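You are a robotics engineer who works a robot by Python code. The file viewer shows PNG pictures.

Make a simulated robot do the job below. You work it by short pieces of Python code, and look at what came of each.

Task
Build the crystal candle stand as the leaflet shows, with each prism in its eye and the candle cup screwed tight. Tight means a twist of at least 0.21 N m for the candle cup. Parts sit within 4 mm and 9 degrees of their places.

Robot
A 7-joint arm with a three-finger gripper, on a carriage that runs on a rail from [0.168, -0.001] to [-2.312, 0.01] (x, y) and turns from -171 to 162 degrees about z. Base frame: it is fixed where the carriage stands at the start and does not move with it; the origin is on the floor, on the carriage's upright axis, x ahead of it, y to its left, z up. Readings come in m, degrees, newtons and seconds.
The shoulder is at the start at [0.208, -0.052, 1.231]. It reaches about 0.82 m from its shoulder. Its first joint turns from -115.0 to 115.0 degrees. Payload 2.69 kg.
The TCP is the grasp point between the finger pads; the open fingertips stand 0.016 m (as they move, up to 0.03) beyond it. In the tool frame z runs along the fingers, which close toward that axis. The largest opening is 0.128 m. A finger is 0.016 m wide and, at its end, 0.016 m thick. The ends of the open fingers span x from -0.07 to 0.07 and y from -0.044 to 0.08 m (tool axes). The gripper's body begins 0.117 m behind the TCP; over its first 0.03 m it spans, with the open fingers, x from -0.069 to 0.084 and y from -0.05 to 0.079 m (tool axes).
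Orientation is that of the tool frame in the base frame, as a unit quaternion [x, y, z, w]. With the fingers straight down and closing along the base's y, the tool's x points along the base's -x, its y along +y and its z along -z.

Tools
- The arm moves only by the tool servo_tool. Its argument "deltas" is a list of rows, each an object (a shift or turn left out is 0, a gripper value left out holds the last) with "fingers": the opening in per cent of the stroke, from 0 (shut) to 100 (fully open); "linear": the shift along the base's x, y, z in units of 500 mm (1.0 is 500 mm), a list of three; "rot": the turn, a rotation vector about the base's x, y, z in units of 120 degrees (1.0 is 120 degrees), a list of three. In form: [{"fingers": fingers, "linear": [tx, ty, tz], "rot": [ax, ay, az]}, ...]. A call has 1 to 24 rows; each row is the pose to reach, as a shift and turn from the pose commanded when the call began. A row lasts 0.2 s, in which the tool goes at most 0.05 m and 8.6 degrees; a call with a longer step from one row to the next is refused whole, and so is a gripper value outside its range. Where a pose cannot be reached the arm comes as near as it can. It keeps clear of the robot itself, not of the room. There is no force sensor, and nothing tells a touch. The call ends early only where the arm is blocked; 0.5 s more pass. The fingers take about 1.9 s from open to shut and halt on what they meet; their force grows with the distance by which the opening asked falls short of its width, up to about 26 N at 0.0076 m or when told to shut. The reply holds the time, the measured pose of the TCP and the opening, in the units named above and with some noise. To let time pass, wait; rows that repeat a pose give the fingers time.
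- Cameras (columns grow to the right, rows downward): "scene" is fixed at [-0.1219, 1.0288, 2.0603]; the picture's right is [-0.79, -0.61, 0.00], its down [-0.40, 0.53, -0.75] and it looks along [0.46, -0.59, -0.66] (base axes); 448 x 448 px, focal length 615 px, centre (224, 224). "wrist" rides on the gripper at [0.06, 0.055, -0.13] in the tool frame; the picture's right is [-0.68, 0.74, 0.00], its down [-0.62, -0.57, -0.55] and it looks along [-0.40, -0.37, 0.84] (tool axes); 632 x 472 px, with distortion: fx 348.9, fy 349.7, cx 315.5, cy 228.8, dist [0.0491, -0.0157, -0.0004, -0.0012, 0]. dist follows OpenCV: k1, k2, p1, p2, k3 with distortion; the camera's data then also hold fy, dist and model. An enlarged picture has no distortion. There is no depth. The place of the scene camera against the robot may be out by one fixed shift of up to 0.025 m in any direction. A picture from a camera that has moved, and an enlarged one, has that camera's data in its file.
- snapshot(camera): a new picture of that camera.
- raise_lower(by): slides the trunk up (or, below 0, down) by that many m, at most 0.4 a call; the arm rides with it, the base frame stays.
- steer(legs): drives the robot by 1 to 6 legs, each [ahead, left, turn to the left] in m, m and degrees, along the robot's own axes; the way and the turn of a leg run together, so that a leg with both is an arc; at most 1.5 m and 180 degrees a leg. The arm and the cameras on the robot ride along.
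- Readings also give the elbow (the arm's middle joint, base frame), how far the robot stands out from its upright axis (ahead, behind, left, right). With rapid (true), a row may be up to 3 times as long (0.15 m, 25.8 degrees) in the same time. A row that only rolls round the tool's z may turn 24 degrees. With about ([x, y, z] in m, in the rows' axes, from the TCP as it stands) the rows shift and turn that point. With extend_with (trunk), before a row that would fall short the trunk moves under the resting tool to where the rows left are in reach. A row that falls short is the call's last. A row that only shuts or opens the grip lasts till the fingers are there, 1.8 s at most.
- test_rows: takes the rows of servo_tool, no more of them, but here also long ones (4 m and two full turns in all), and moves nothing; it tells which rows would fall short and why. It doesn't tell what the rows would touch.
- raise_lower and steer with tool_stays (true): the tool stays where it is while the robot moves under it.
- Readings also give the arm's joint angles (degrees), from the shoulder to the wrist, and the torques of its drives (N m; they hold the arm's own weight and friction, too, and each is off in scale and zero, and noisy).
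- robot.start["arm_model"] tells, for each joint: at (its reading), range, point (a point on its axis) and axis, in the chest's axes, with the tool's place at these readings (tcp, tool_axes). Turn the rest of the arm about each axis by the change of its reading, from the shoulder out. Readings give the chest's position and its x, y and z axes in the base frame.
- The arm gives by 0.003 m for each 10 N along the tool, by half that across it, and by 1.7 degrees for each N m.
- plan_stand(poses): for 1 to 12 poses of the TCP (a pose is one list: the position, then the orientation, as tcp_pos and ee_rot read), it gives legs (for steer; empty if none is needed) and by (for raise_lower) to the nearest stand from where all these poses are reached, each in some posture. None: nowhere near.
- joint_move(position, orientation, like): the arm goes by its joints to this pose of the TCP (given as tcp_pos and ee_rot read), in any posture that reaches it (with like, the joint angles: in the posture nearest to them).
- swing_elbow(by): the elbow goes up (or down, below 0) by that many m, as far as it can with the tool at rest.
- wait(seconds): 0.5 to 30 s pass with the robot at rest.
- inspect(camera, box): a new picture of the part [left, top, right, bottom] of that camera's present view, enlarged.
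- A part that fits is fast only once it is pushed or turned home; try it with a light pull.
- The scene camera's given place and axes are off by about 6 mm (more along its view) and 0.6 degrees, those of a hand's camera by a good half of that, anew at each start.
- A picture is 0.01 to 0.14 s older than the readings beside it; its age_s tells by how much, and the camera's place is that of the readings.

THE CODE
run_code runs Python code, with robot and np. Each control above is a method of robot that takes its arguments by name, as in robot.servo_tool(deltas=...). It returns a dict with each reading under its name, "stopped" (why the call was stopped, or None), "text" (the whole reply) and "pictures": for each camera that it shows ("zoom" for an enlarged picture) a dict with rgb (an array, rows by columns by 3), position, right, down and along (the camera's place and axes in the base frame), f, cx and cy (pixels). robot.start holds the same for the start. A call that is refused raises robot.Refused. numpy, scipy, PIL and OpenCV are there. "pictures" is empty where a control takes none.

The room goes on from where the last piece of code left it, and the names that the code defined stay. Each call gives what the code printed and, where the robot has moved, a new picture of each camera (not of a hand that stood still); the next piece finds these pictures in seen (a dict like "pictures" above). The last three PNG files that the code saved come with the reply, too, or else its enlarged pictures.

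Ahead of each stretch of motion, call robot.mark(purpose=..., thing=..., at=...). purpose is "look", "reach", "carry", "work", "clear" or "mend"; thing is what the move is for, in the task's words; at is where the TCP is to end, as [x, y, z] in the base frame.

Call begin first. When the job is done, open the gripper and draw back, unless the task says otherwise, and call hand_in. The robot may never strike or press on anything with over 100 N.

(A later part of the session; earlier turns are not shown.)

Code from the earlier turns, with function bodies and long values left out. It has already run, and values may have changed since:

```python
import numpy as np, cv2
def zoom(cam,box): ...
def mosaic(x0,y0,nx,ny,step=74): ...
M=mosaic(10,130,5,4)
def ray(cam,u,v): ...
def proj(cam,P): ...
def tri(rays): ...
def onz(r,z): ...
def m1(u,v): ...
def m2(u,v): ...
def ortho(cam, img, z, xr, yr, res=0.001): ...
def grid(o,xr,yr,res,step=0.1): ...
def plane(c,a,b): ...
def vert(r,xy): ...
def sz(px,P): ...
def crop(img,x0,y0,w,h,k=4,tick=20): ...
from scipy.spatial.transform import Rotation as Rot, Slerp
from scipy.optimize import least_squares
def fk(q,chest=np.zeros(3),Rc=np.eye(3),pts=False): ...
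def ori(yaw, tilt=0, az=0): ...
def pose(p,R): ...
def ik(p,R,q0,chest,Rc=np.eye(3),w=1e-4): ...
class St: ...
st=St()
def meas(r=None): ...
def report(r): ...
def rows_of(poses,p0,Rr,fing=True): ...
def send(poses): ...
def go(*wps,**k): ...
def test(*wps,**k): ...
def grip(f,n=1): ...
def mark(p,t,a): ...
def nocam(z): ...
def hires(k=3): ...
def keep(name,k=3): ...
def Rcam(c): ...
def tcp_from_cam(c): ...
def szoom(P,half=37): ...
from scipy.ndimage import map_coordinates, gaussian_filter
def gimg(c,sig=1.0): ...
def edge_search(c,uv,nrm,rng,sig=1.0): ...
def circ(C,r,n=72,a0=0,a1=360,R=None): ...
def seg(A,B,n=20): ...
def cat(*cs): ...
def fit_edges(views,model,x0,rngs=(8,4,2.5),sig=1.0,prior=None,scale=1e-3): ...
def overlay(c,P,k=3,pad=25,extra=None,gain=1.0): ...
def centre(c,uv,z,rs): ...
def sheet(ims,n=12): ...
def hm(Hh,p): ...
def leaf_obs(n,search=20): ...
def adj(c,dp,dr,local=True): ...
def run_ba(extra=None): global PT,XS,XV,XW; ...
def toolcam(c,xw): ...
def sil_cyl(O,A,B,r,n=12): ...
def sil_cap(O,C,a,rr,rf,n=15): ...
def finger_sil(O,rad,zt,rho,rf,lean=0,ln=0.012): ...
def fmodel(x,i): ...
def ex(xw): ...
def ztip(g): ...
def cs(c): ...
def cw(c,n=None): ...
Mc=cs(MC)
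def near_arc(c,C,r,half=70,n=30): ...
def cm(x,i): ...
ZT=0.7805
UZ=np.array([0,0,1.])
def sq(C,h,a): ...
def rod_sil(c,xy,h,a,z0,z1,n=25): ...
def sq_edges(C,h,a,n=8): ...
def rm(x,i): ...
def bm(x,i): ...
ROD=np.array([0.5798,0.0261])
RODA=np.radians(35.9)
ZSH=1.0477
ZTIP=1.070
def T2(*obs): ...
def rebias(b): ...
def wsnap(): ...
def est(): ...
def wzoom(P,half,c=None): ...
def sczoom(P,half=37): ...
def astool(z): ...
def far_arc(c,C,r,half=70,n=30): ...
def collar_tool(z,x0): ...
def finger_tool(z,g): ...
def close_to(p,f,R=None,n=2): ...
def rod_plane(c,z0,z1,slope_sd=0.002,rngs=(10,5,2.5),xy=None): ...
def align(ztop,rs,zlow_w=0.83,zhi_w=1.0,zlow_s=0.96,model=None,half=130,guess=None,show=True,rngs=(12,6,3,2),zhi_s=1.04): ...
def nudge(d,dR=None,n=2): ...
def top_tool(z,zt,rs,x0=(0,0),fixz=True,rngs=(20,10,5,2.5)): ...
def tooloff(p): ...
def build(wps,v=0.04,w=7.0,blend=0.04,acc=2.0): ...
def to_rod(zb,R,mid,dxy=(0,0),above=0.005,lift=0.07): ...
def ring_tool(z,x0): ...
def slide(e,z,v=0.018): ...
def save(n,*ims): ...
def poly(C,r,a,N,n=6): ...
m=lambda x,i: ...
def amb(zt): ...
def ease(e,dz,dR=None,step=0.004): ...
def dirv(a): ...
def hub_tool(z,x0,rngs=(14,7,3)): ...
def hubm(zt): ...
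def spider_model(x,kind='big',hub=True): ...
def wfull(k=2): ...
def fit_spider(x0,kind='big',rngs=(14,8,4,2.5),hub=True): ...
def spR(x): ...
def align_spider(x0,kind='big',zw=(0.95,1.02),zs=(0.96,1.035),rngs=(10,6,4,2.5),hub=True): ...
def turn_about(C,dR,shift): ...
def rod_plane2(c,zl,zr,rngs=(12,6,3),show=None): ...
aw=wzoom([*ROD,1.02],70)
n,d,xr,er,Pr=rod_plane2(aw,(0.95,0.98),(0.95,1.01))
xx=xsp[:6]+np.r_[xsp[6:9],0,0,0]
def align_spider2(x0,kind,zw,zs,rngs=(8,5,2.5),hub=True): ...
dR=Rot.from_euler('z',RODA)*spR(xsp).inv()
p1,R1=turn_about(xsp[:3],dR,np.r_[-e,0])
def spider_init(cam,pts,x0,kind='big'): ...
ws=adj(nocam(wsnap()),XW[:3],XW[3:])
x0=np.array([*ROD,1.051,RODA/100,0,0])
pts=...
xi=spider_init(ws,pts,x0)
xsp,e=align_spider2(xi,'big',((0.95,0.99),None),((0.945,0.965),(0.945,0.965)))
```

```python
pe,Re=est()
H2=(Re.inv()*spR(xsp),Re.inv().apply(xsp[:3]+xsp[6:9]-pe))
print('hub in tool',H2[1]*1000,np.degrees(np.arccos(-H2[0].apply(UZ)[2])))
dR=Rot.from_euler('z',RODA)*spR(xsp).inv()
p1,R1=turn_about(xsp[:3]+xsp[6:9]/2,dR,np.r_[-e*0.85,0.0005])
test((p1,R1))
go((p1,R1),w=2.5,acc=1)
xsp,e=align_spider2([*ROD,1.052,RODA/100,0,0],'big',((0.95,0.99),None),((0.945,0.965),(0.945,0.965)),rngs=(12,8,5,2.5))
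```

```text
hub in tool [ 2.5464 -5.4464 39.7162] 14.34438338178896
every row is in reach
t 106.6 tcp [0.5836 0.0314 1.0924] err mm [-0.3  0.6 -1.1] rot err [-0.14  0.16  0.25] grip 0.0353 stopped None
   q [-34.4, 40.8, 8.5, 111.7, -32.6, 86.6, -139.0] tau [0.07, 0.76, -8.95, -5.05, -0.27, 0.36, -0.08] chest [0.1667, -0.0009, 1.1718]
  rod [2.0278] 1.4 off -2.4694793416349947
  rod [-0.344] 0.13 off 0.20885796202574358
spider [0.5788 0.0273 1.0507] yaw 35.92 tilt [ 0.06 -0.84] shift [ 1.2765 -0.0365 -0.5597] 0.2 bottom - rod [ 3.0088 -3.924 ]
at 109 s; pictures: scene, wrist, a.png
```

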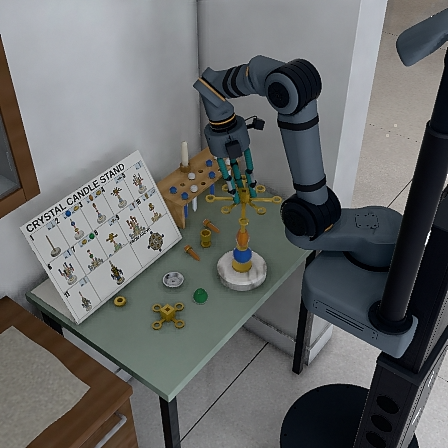

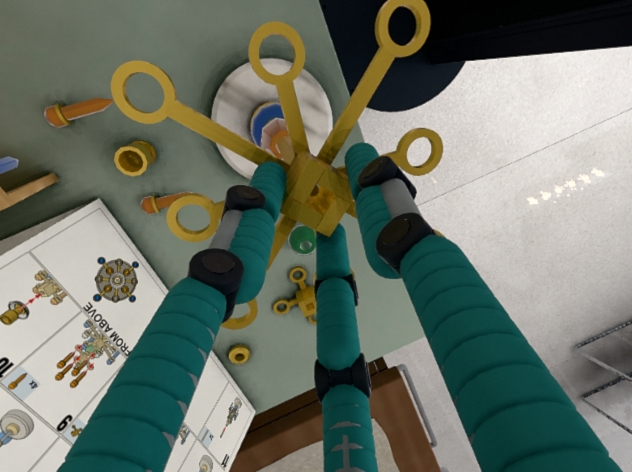

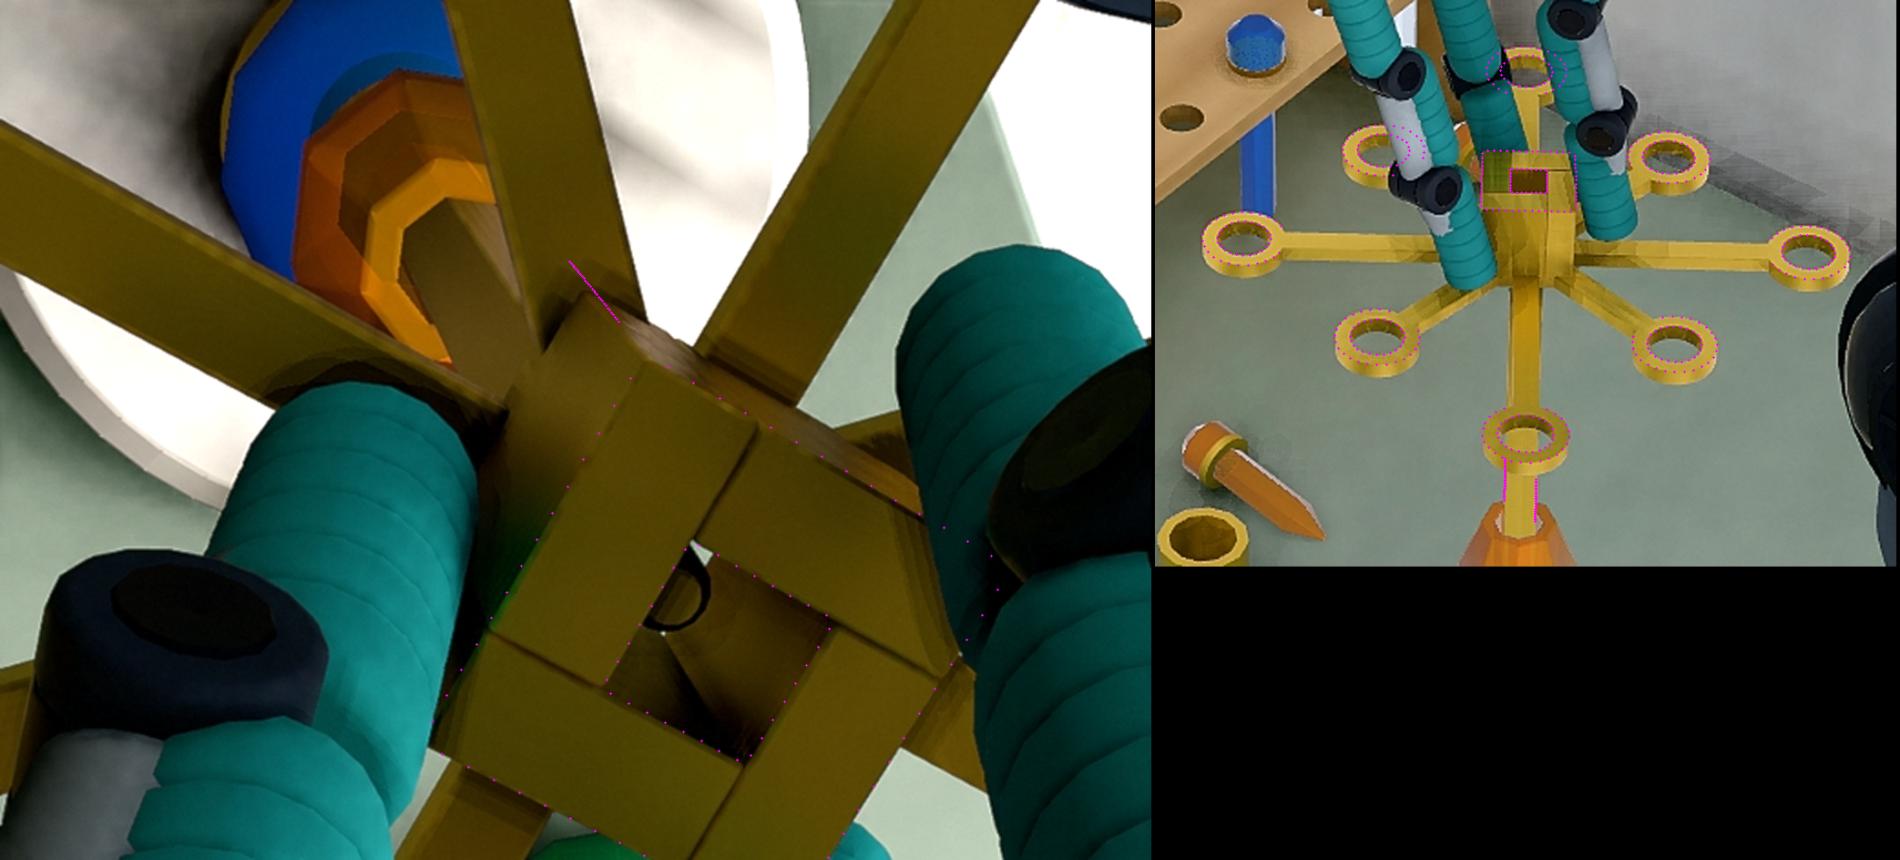

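```python
xsp,e=align_spider2(xsp,'big',(None,(0.943,0.965)),((0.945,0.965),(0.945,0.965)),rngs=(5,2.5))
aw=wzoom([*ROD,1.07],45); xx=xsp[:6]+np.r_[xsp[6:9],0,0,0]
P=circ([*ROD,ZTIP],0.002,40)[0]
save('b.png',overlay(aw,np.vstack([P,spider_model(xx)[0][-88:-56]]),3,pad=60,gain=2.2))
```

```text
rod [-1.4505] 0.86 off 1.0069360138573735
  rod [-0.3581] 0.13 off 0.24633607606622254
spider [0.5789 0.0271 1.0505] yaw 35.86 tilt [ 0.09 -0.99] shift [ 1.1592  0.0977 -0.4231] 0.2 bottom - rod [-1.3207  2.3108]
at 115 s; pictures: a.png, b.png
```

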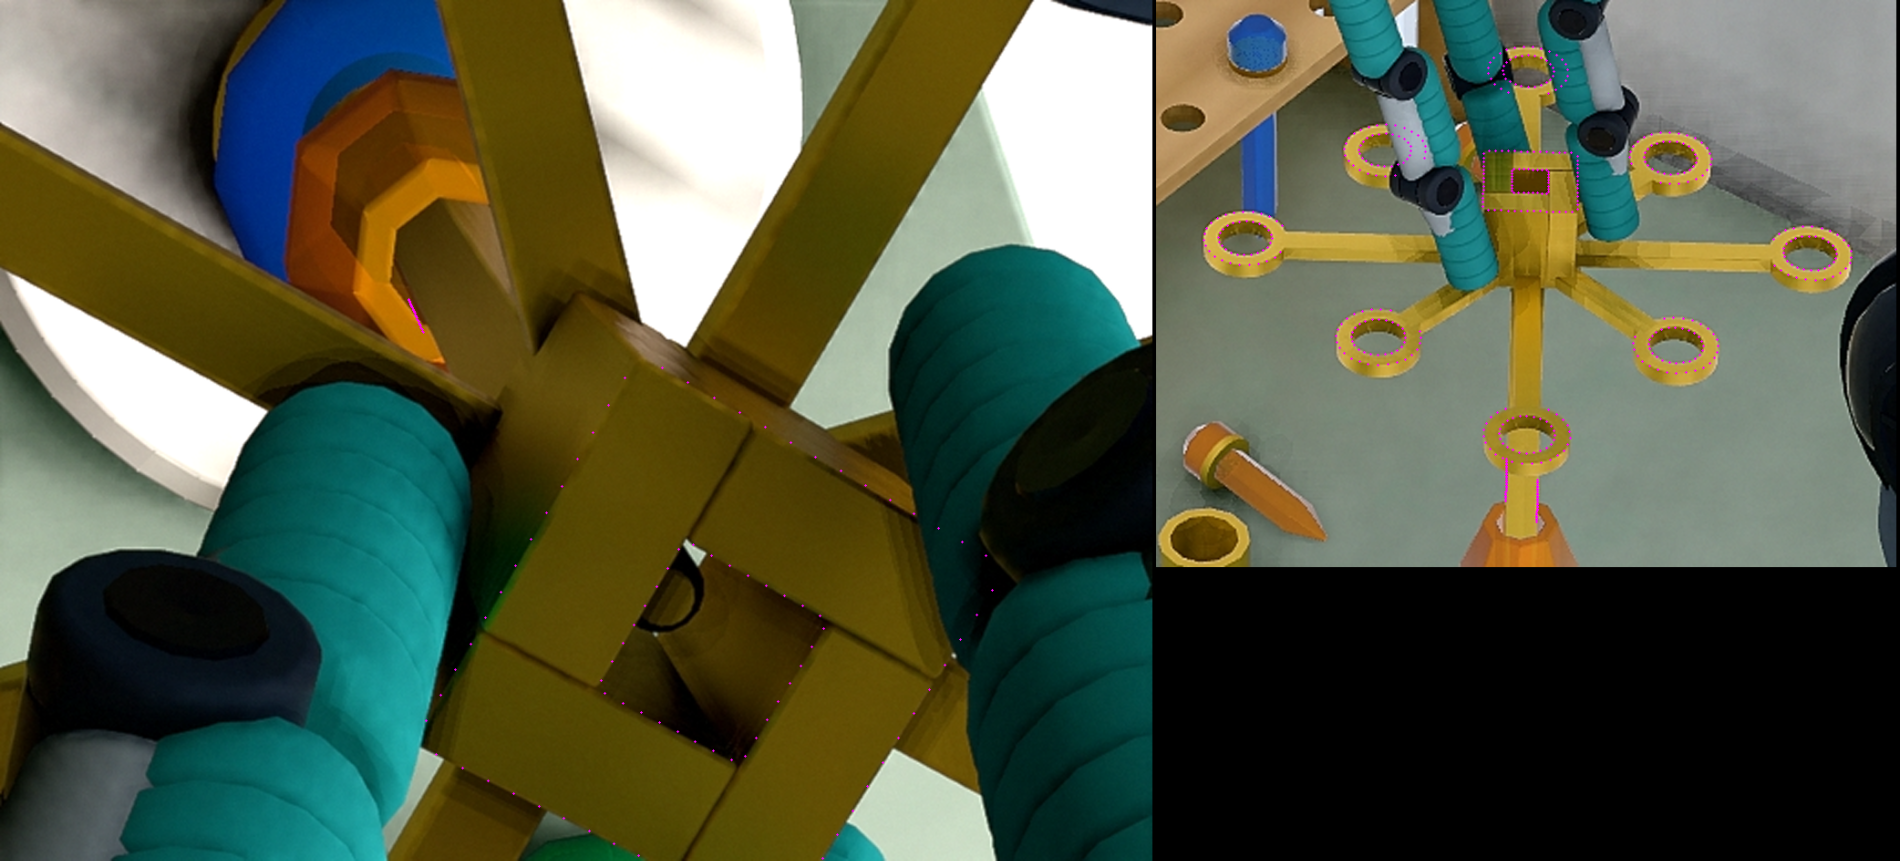

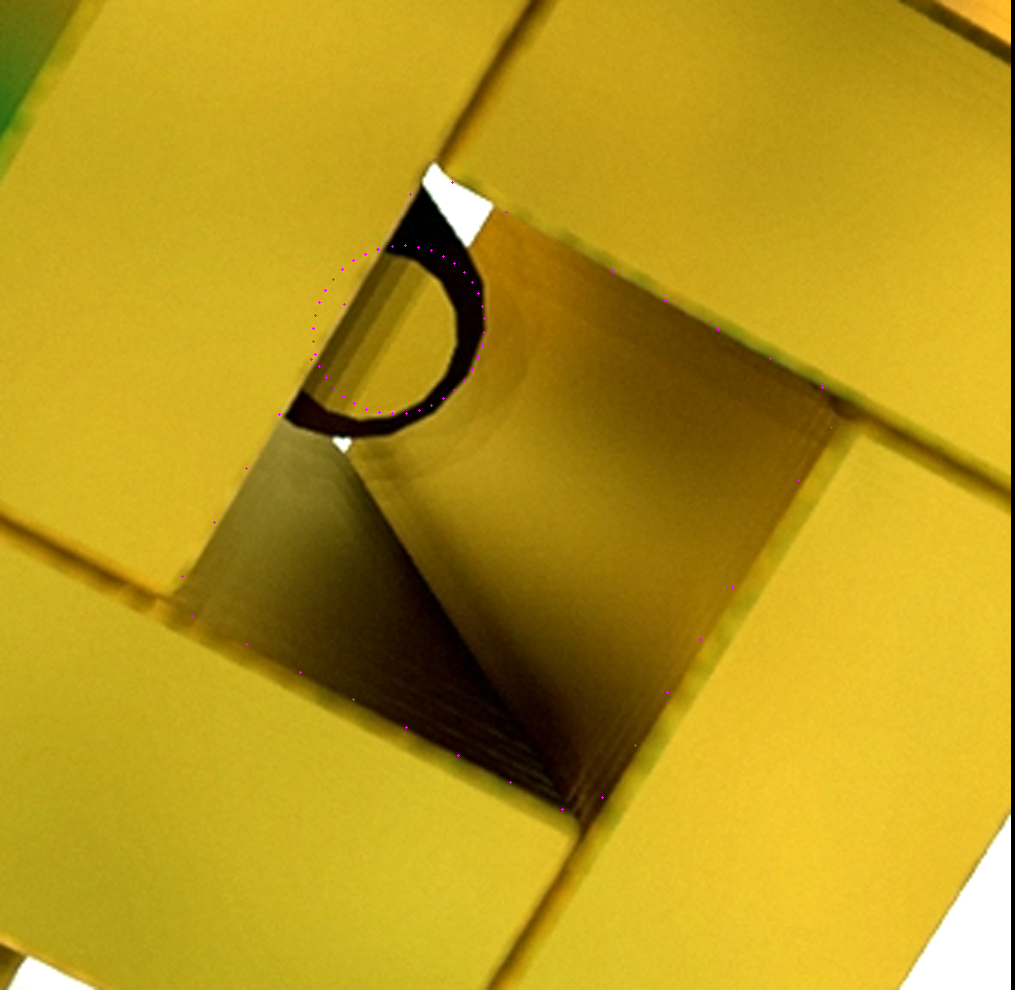

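```python
def stud_in_hub(xx,a0=None,a1=None):
    aw=wzoom([*ROD,1.07],45); R=spR(xx)
    def mh(x,i):
        P,T_=sq_edges(UZ*0.03,0.00555,0,12); return np.array([xx[0]+x[0],xx[1]+x[1],xx[2]])+R.apply(P),R.apply(T_)
    xh,e1=fit_edges([aw],mh,[0,0],rngs=(8,4,3))
    return aw,xh,mh(xh,0)[0]
aw,xh,Ph=stud_in_hub(xx)
uv0=proj(aw,[*ROD,ZTIP])[0]; 
P0=onz(ray(aw,uv0[0]-26/3,uv0[1]+4/3),ZTIP)
Pc,Tc_=circ(P0,0.002,72); uv=proj(aw,Pc); keepi=((uv-uv.mean(0))@np.array([0.85,0.5]))>-5
ms=lambda x,i:(Pc[keepi]+[x[0],x[1],0],Tc_[keepi])
xs_,e2=fit_edges([aw],ms,[0,0],rngs=(4,3,2)); stud=P0[:2]+xs_
e=xx[:2]+xh-stud; print(xh*1000,stud,e2,'bottom - stud',e*1000,'along scene normal',e@[0.82,0.573]*1000)
save('b.png',overlay(aw,np.vstack([Ph,ms(xs_,0)[0]]),3,pad=40,gain=2.))
```

```text
[-0.0936  0.1268] [0.5804 0.0259] 0.11163129332454627 bottom - stud [-0.4245  1.4156] along scene normal 0.4630028499991126
at 117 s; pictures: b.png
```

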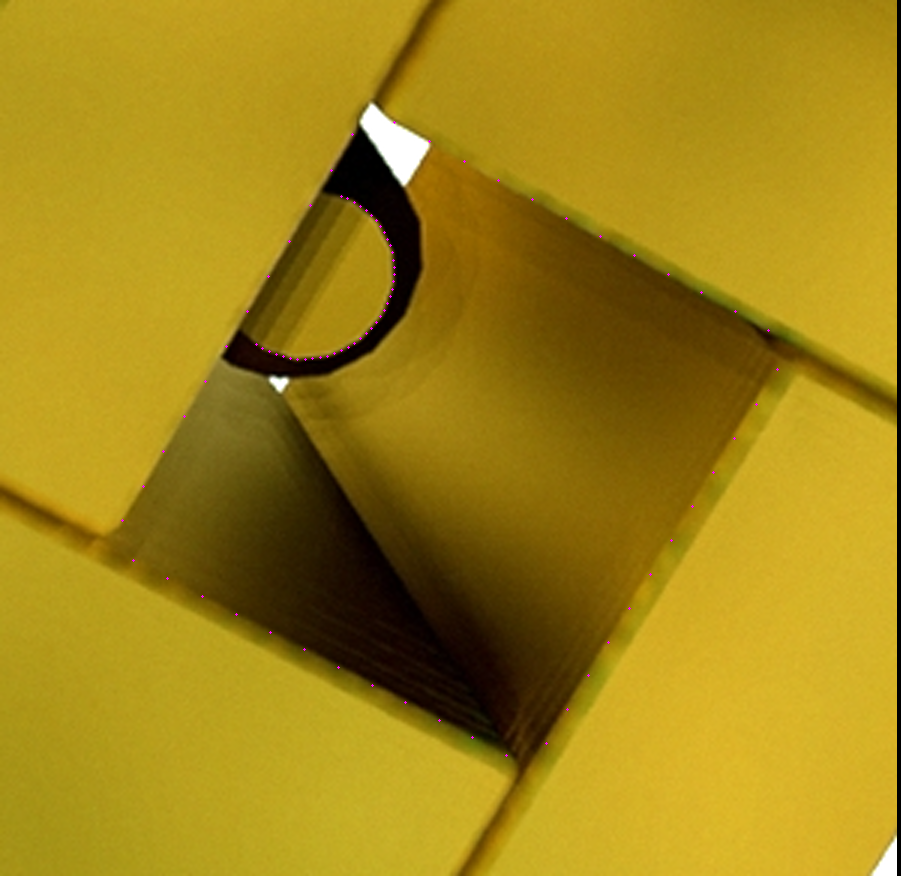

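```python
dR=Rot.from_rotvec([0,np.radians(1.1),0])
p1,R1=turn_about(xx[:3],dR,np.r_[-e*0.75,0])
send([(p1,R1,st.f)]+[(p1-[0,0,dz],R1,st.f) for dz in (0.001,0.004,0.007,0.009)])
xsp=fit_spider([*ROD,1.042,RODA/100,0,0],rngs=(12,8,5,2.5))
aw=wzoom([*ROD,1.07],45); save('b.png',np.clip(aw['rgb']*1.8,0,255).astype(np.uint8))
```

```text
t 120.8 tcp [0.5847 0.0301 1.0828] err mm [-0.3  0.4 -1.6] rot err [ 0.15 -0.31  0.12] grip 0.0353 stopped None
   q [-34.1, 40.8, 10.1, 112.1, -32.0, 85.0, -138.5] tau [-0.38, -0.03, -8.55, -5.72, -0.38, 0.37, 0.01] chest [0.1666, -0.0009, 1.1718]
spider [0.5798 0.026  1.0418] yaw 35.82 tilt [ 0.31 -0.42] wrist shift [ 0.5648 -0.0881  0.0018] 0.20607025862404965
at 125 s; pictures: scene, wrist, a.png, b.png
```

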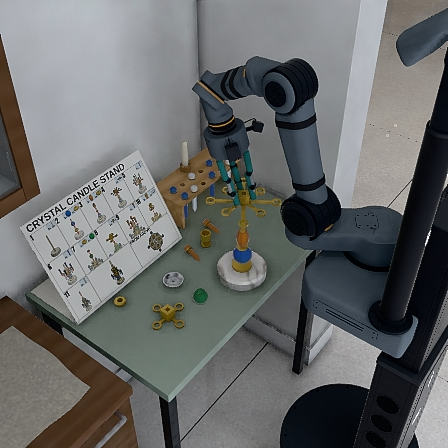

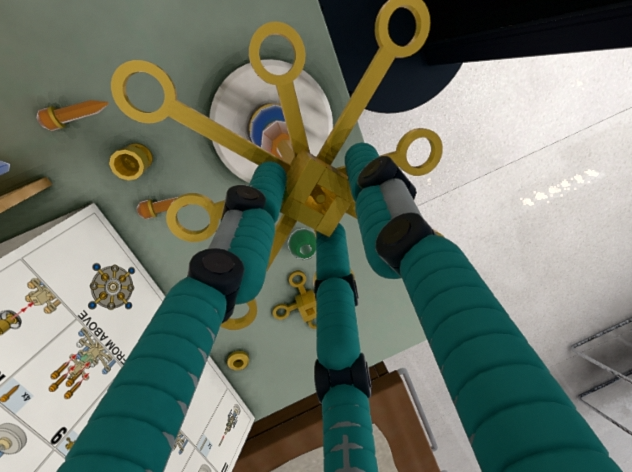

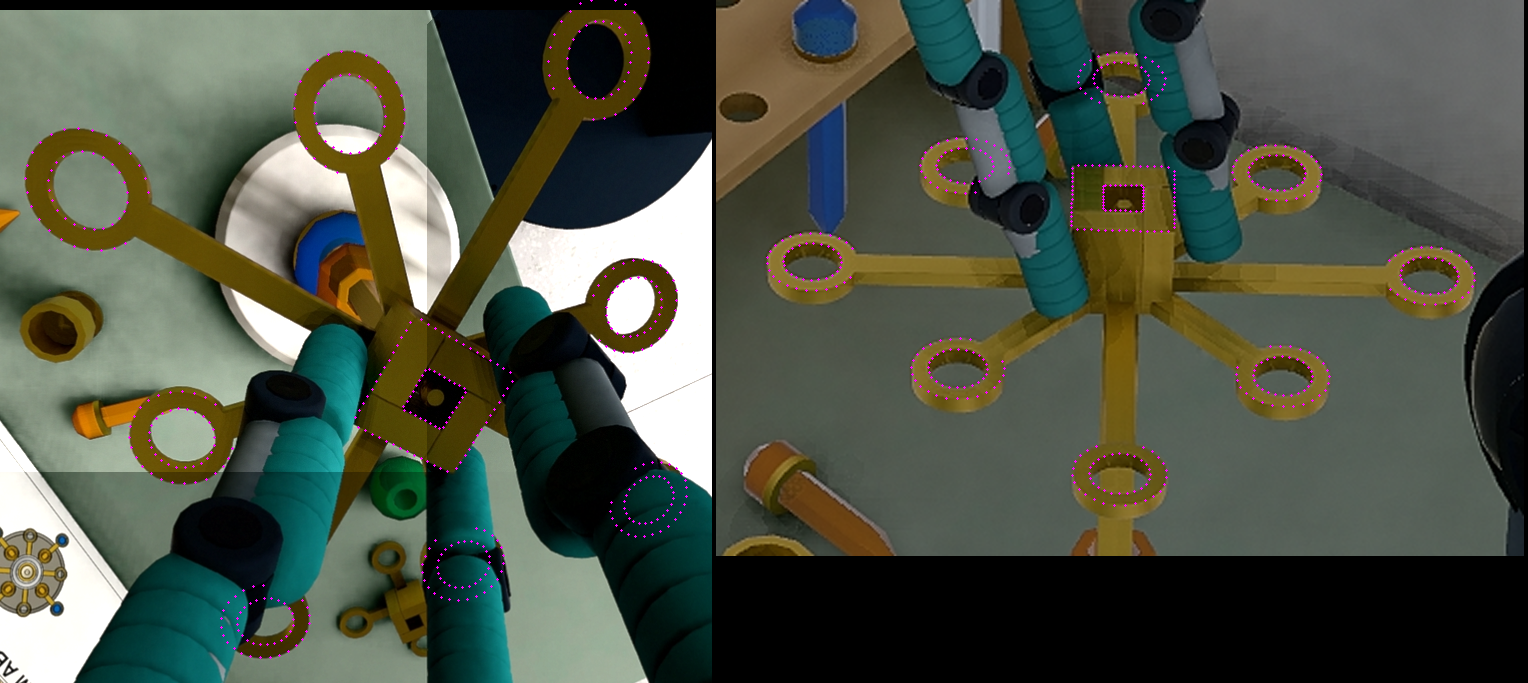

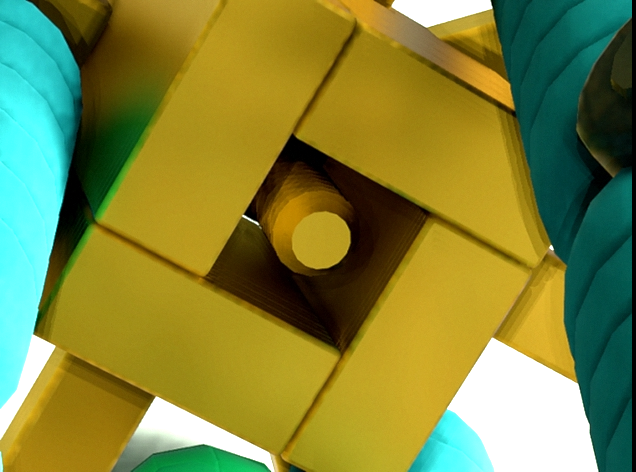

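```python
pe,Re=est(); piv=pe+Re.apply([0,-0.008,0.0215]); hubb=xsp[:3].copy()
ax=np.cross(Re.apply(UZ),-UZ); ang=np.degrees(np.arcsin(np.linalg.norm(ax))); ax/=np.linalg.norm(ax); print(ang,ax,piv)
dR=Rot.from_rotvec(ax*np.radians(12))
p1,R1=turn_about(piv,dR,np.zeros(3))
drop=hubb[2]-0.9405-0.002
wp=[(st.p-[0,0,0.018],None,None,0.008),(p1-[0,0,0.052],R1,None,0.006),(p1-[0,0,drop],R1,None,0.012)]
test(*wp)
go(*wp,w=2.2,blend=0.004,acc=1)
print(est()[0])
xsp=fit_spider([*ROD,0.9425,RODA/100,0,0],rngs=(12,8,5,2.5),hub=False)
```

```text
15.287127536696397 [ 0.3582 -0.9337  0.    ] [0.5863 0.0312 1.0599]
every row is in reach
t 130.8 tcp [0.5791 0.0285 0.9842] err mm [-1.5  0.4 -0. ] rot err [-0.1   0.39  0.2 ] grip 0.0346 stopped None
   q [-36.7, 50.8, 13.6, 134.5, -14.5, 41.0, -131.8] tau [0.32, 0.44, -9.09, -5.25, 0.27, -0.68, -0.06] chest [0.1655, -0.0011, 1.1713]
[0.5788 0.0292 0.9833]
spider [0.5793 0.0271 0.9418] yaw 33.11 tilt [ 0.48 -2.06] wrist shift [ 0.2939  0.2738 -0.8786] 0.29634101019544556
at 133 s; pictures: scene, wrist, a.png
```

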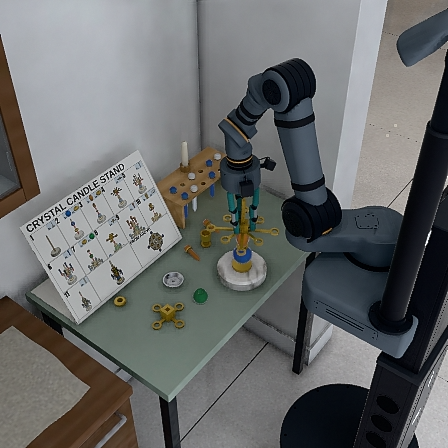

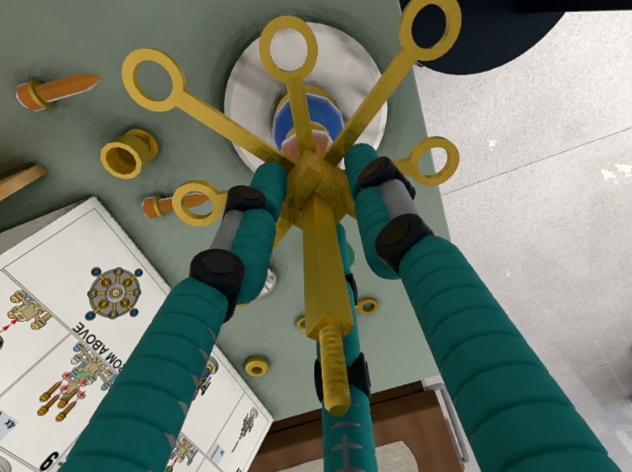

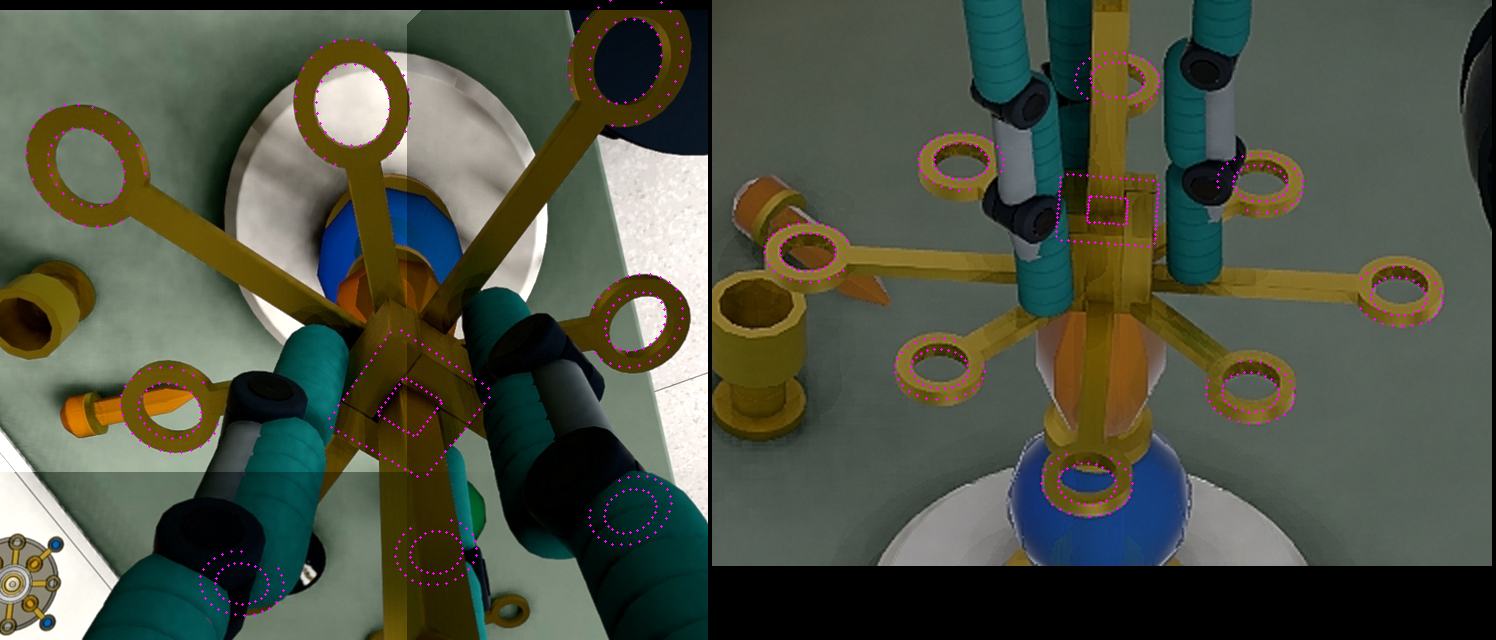

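```python
aw=wzoom([*ROD,1.04],70); gimg(aw)
def rodtop(x,i,c=None):
    c=c or aw; xy=x[:2]; a_=x[2]*100; K=sq([*xy,0],0.0048,a_)
    D=[np.linalg.norm(k[:2]-c['position'][:2]) for k in K]; far=int(np.argmax(D))
    return cat(sq_edges([*xy,x[3]],0.0048,a_,10),*[seg(K[j]+UZ*0.995,K[j]+UZ*x[3],15) for j in range(4) if j!=far],circ([*xy,x[3]+0.0223],0.002,24))
x,e=fit_edges([aw],rodtop,[*ROD,RODA/100,ZSH],rngs=(25,14,8,4,2.5),prior=lambda x:np.r_[(x[3]-ZSH)/0.001]); print(x,np.degrees(x[2]*100),e)
save('a.png',overlay(aw,rodtop(x,0)[0],2,gain=1.6))
b=sczoom([*ROD,1.0],37); print(rod_plane(b,0.99,1.03)[2]*1000)
```

```text
[0.5796 0.0273 0.0059 1.0474] 33.62472000472081 0.14385079725707145
[-0.463   0.0032  0.251 ]
at 136 s; pictures: a.png
```

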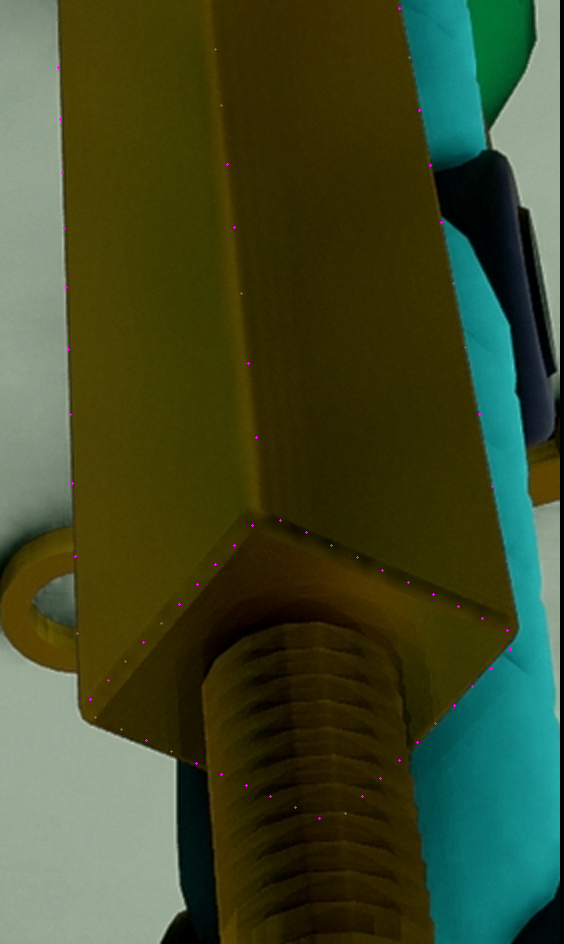

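```python
def base_pose(show=True,rmin=0.045):
    b=sczoom([*ROD,0.81],37)
    def bm(x,i):
        C=np.array([x[0],x[1],0]); return cat(near_arc(b,C+UZ*0.8108,0.0638,120,60),near_arc(b,C+UZ*0.8039,0.0698,85),near_arc(b,C+UZ*ZT,0.0698,50))
    x,e=fit_edges([b],bm,[*ROD],rngs=(8,4,2.5))
    def polar(c,xy):
        a=np.radians(np.arange(20,230,0.25)); rr=np.arange(rmin,0.061,0.001); A,Rr=np.meshgrid(a,rr)
        uv=proj(c,np.c_[xy[0]+Rr.ravel()*np.cos(A.ravel()),xy[1]+Rr.ravel()*np.sin(A.ravel()),np.full(A.size,0.8108)])
        im=np.stack([map_coordinates(c['rgb'][...,k].astype(np.float32),[uv[:,1],uv[:,0]],order=1).reshape(A.shape) for k in range(3)],-1)
        return im
    p0=polar(Mc,X0B);p1=polar(b,x)
    ok=(np.abs(p1[...,0]-p1[...,2])<22)&(p1.mean(-1)>70)
    ok=cv2.erode(ok.astype(np.uint8),np.ones((3,15)))>0
    g0=gaussian_filter(np.log(p0.mean(-1)),(1,3));g1=gaussian_filter(np.log(p1.mean(-1)),(1,3)); g0=np.gradient(g0,axis=1); g1=np.gradient(g1,axis=1)
    sc=[(np.roll(g0,s,1)*g1*ok)[:,60:-60].sum() for s in range(-56,57)]
    print('base shift mm',(x-X0B)*1000,'turn',(np.argmax(sc)-56)*0.25,e)
    if show: save('b.png',cv2.resize(np.vstack([p0,p1]).astype(np.uint8),None,fx=2,fy=6))
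    return x
def bm0(x,i):
    C=np.array([x[0],x[1],0]); return cat(near_arc(Mc,C+UZ*0.8108,0.0638,120,60),near_arc(Mc,C+UZ*0.8039,0.0698,85),near_arc(Mc,C+UZ*ZT,0.0698,50))
X0B,_=fit_edges([Mc],bm0,[*ROD],rngs=(8,4,2.5)); print(X0B)
base_pose()
```

```text
[0.5794 0.0262]
base shift mm [0.038  0.1222] turn 0.0 0.22488053909856126
at 138 s; pictures: b.png
```

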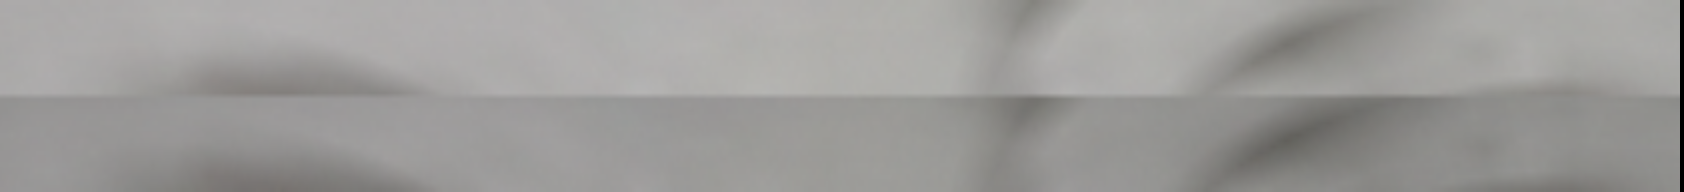

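```python
b=sczoom([*ROD,1.04],20)
u,v=proj(b,[*ROD,1.04])[0].astype(int); u0,v0=proj(Mc,[*ROD,1.04])[0].astype(int)
k=b['f']/Mc['f']
save('a.png',cv2.resize(M[v0-60:v0+60,u0-30:u0+30],(480,960),interpolation=cv2.INTER_CUBIC),cv2.resize(b['rgb'][v-int(60*k):v+int(60*k),u-int(30*k):u+int(30*k)],(480,960),interpolation=cv2.INTER_CUBIC))
c3=cw('s3')
for c in (c3,cw('s2')):
    for a0 in (33.6,35.9):
        m=lambda x,i: cat(sq_edges([x[0],x[1],ZSH],0.0048,x[2]*100,10),rod_sil(c,x[:2],0.0048,x[2]*100,1.0,1.045))
        x,e=fit_edges([c],m,[*ROD,np.radians(a0)/100],rngs=(3,2),sig=1.0); print(x,np.degrees(x[2]*100),e)
```

```text
[0.5799 0.0262 0.0061] 35.2014749515042 0.10993193147458565
[0.5799 0.0262 0.0061] 35.2071711788432 0.1124183764075663
[0.5798 0.0262 0.0062] 35.730428581316694 0.07707977599916463
[0.5798 0.0262 0.0062] 35.74086190196782 0.07484486237858998
at 140 s; pictures: a.png
```

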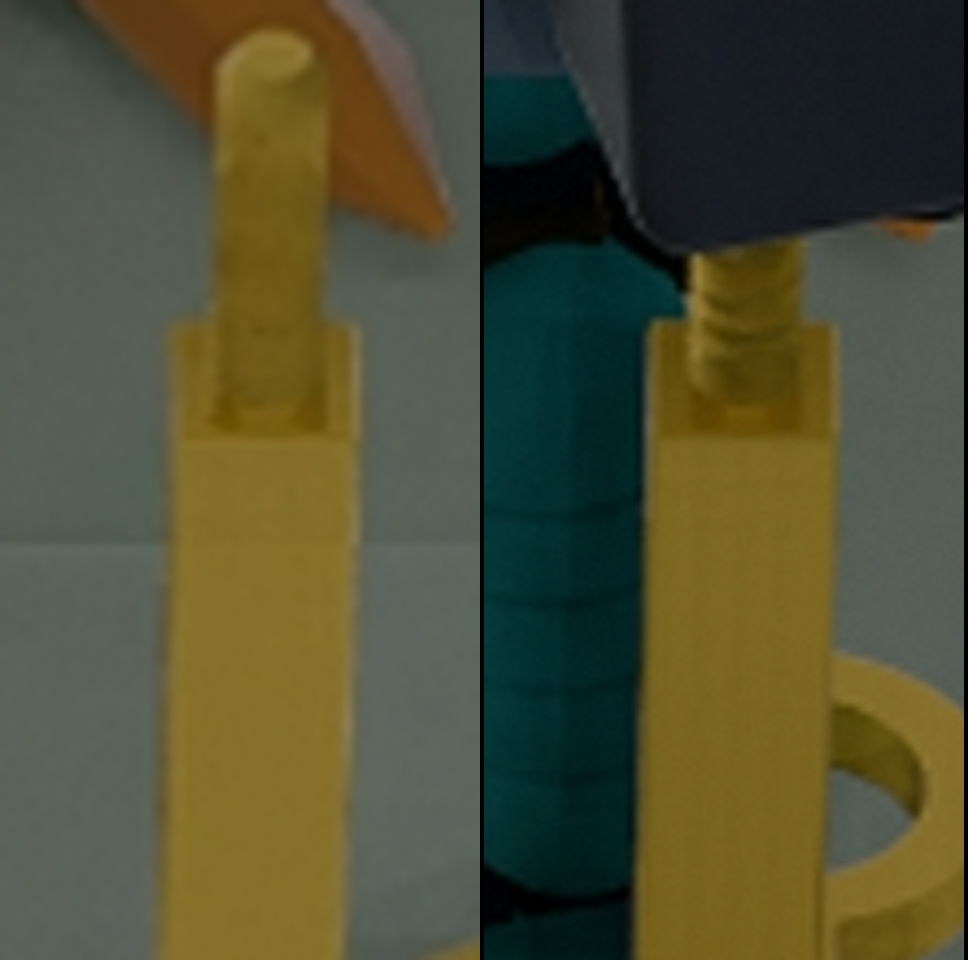

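```python
RODA=np.radians(35.0)
p1,R1=turn_about(np.r_[ROD,0.96],Rot.from_euler('z',2.0,degrees=True),np.array([0.0007,-0.0006,-0.0008]))
send([(p1,R1,st.f)]*2)
mark('clear','eight-armed hub',[*ROD,1.125])
grip(40)
go(([ROD[0],ROD[1],1.06],ori(100),40),([ROD[0]+0.002,ROD[1]-0.003,1.125],ori(90),34),acc=1.5,v=0.035)
c=keep('s5'); gimg(c)
b=sczoom([*ROD,0.94],48); a=cw('s5')
x,e=fit_edges([a,b],lambda x,i: spider_model(x[:6]+(np.r_[x[6:9],0,0,0] if i==0 else 0),'big',False),np.r_[*ROD,0.9405,RODA/100,0,0,0,0,0],rngs=(12,8,4,2.5),prior=lambda x:x[6:9]/0.001)
print('spider',x[:3],'yaw',np.degrees(x[3]*100).round(2),'tilt',np.degrees(x[4:6]*100).round(2),x[6:]*1000,e); XBIG=x
save('a.png',overlay(a,spider_model(x[:6]+np.r_[x[6:9],0,0,0])[0],1,gain=1.5),overlay(b,spider_model(x[:6])[0],2))
gb=sczoom(st.p+[0,0,0.11],45); save('b.png',cv2.resize(gb['rgb'],None,fx=2,fy=2,interpolation=cv2.INTER_CUBIC))
```

```text
t 142.8 tcp [0.5796 0.0279 0.9845] err mm [-1.6  0.5  1.1] rot err [-0.03  0.25 -0.15] grip 0.0346 stopped None
   q [-36.5, 50.5, 13.7, 134.7, -14.6, 40.6, -133.0] tau [-0.47, -0.41, -9.1, -6.65, 0.14, -1.01, -0.01] chest [0.1656, -0.0009, 1.1713]
t 143.7 tcp [0.5809 0.0261 0.9829] err mm [-0.3 -1.3 -0.5] rot err [ 0.23 -0.19 -0.15] grip 0.0513 stopped None
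   q [-36.2, 50.6, 13.4, 134.8, -13.9, 40.3, -133.9] tau [-0.08, 0.65, -7.97, -3.5, -0.02, 0.0, -0.03] chest [0.1659, -0.0009, 1.1713]
t 145.8 tcp [0.5807 0.023  1.1234] err mm [-1.1 -0.1 -1.6] rot err [ 0.08 -0.41  0.16] grip 0.043 stopped None
   q [-35.0, 52.4, -5.7, 118.2, -22.4, 79.4, -129.6] tau [0.06, 0.32, -5.26, -5.48, -0.01, 0.01, -0.03] chest [0.166, -0.001, 1.1711]
s5 cam in tool [ 0.0593  0.0558 -0.129 ] 7.1 s
spider [0.5797 0.0257 0.9399] yaw 32.85 tilt [ 0.4  -1.45] [0.4445 1.5083 0.4721] 0.451269027241041
at 146 s; pictures: scene, wrist, a.png, b.png
```

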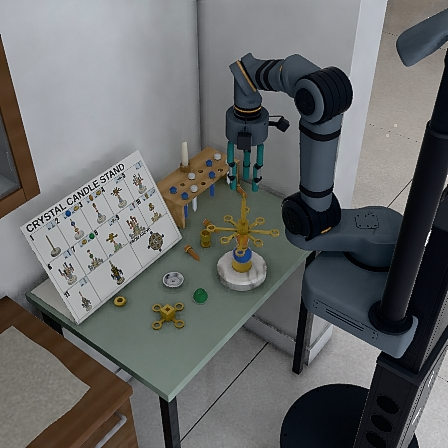

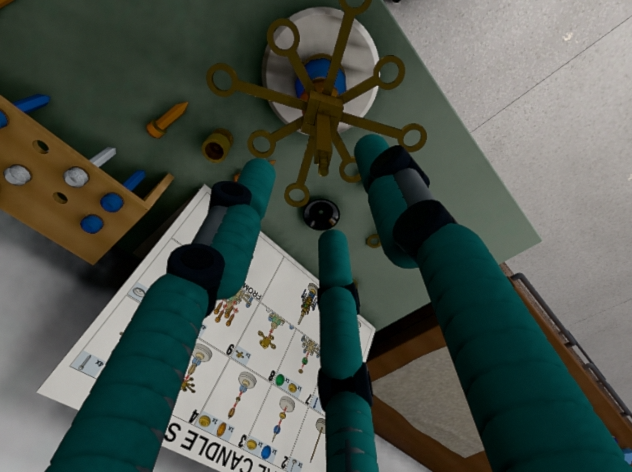

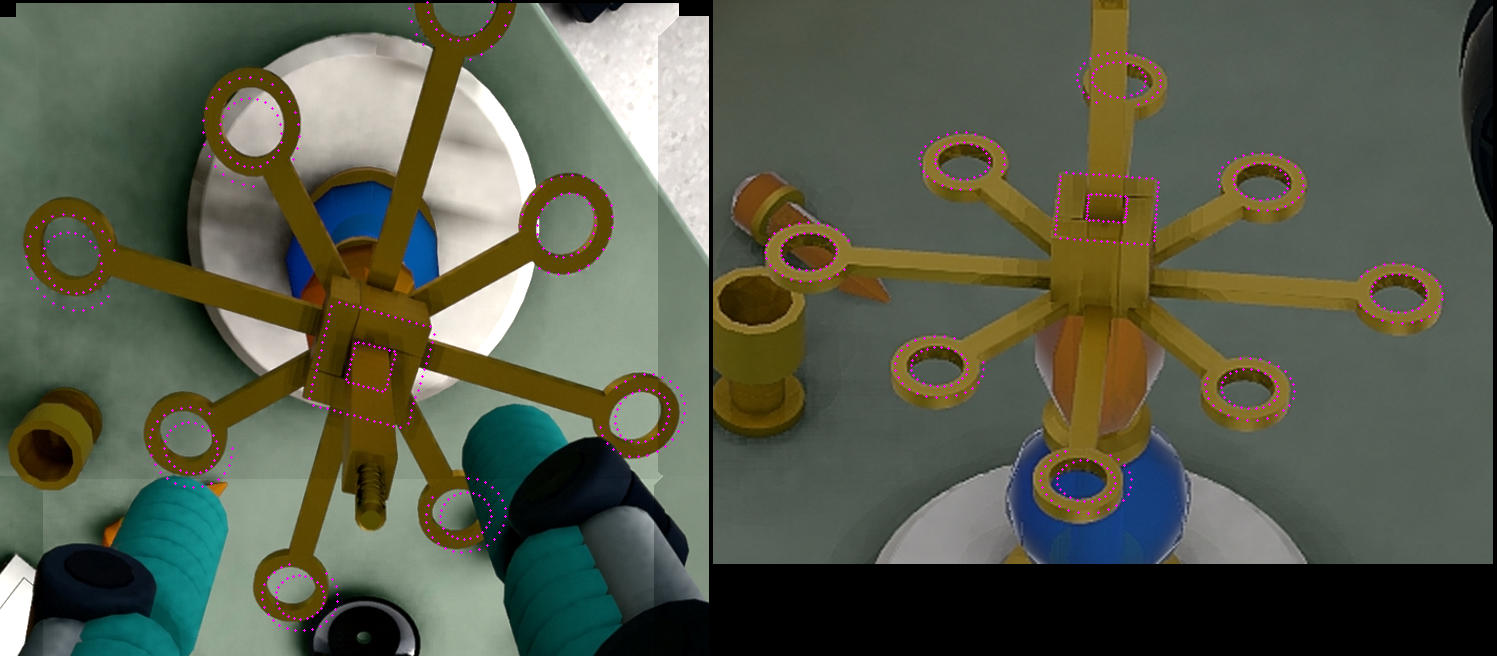

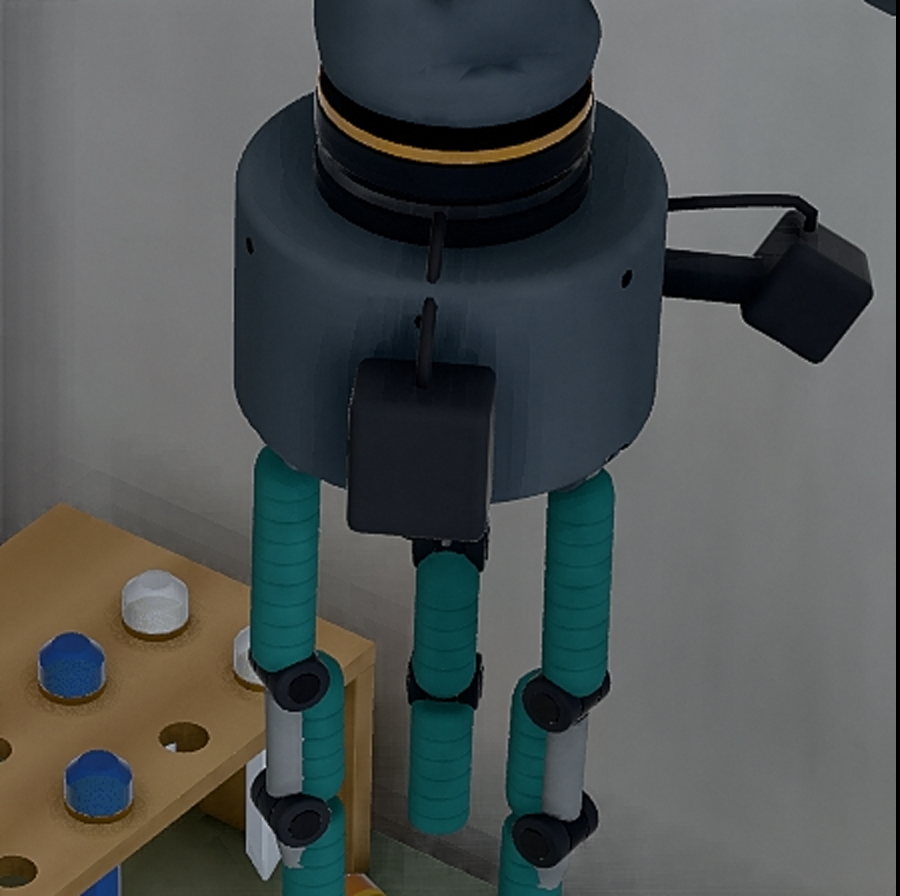

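```python
def fit_big(a,b,yaw0,rngs=(8,4,2.5)):
    x,e=fit_edges([a,b],lambda x,i: spider_model(x[:6]+(np.r_[x[6:9],0,0,0] if i==0 else 0),'big',False),np.r_[*ROD,0.9402,np.radians(yaw0)/100,0,0,0,0,0],rngs=rngs,prior=lambda x:x[6:9]/0.001)
    print('spider',x[:3],'yaw',np.degrees(x[3]*100).round(2),'tilt',np.degrees(x[4:6]*100).round(2),x[6:]*1000,e); return x
x=fit_big(a,b,30.5); XBIG=x
save('a.png',overlay(a,spider_model(x[:6]+np.r_[x[6:9],0,0,0])[0],1,gain=1.5),overlay(b,spider_model(x[:6])[0],2))
aw=wzoom([*ROD,1.04],52)
xr,e=fit_edges([aw],lambda x,i: cat(sq_edges([x[0],x[1],ZSH],x[3],x[2]*100,10),rod_sil(aw,x[:2],x[3],x[2]*100,0.99,1.045)),[*ROD,RODA/100,0.0048],rngs=(14,8,4,2.5)); print(xr,np.degrees(xr[2]*100),e)
base_pose(False)
save('b.png',overlay(aw,sq_edges([xr[0],xr[1],ZSH],xr[3],xr[2]*100,10)[0],3,pad=100,gain=1.8),crop(M,1030,230,220,270,3))
```

```text
spider [0.5796 0.026  0.9402] yaw 31.38 tilt [ 0.1  -0.04] [ 0.0822 -0.6492 -0.3642] 0.2024422281083784
[0.5798 0.0255 0.0064 0.0049] 36.53957239142001 0.19944510191034684
base shift mm [0.0874 0.1006] turn 0.0 0.20038104875174226
at 146 s; pictures: a.png, b.png
```

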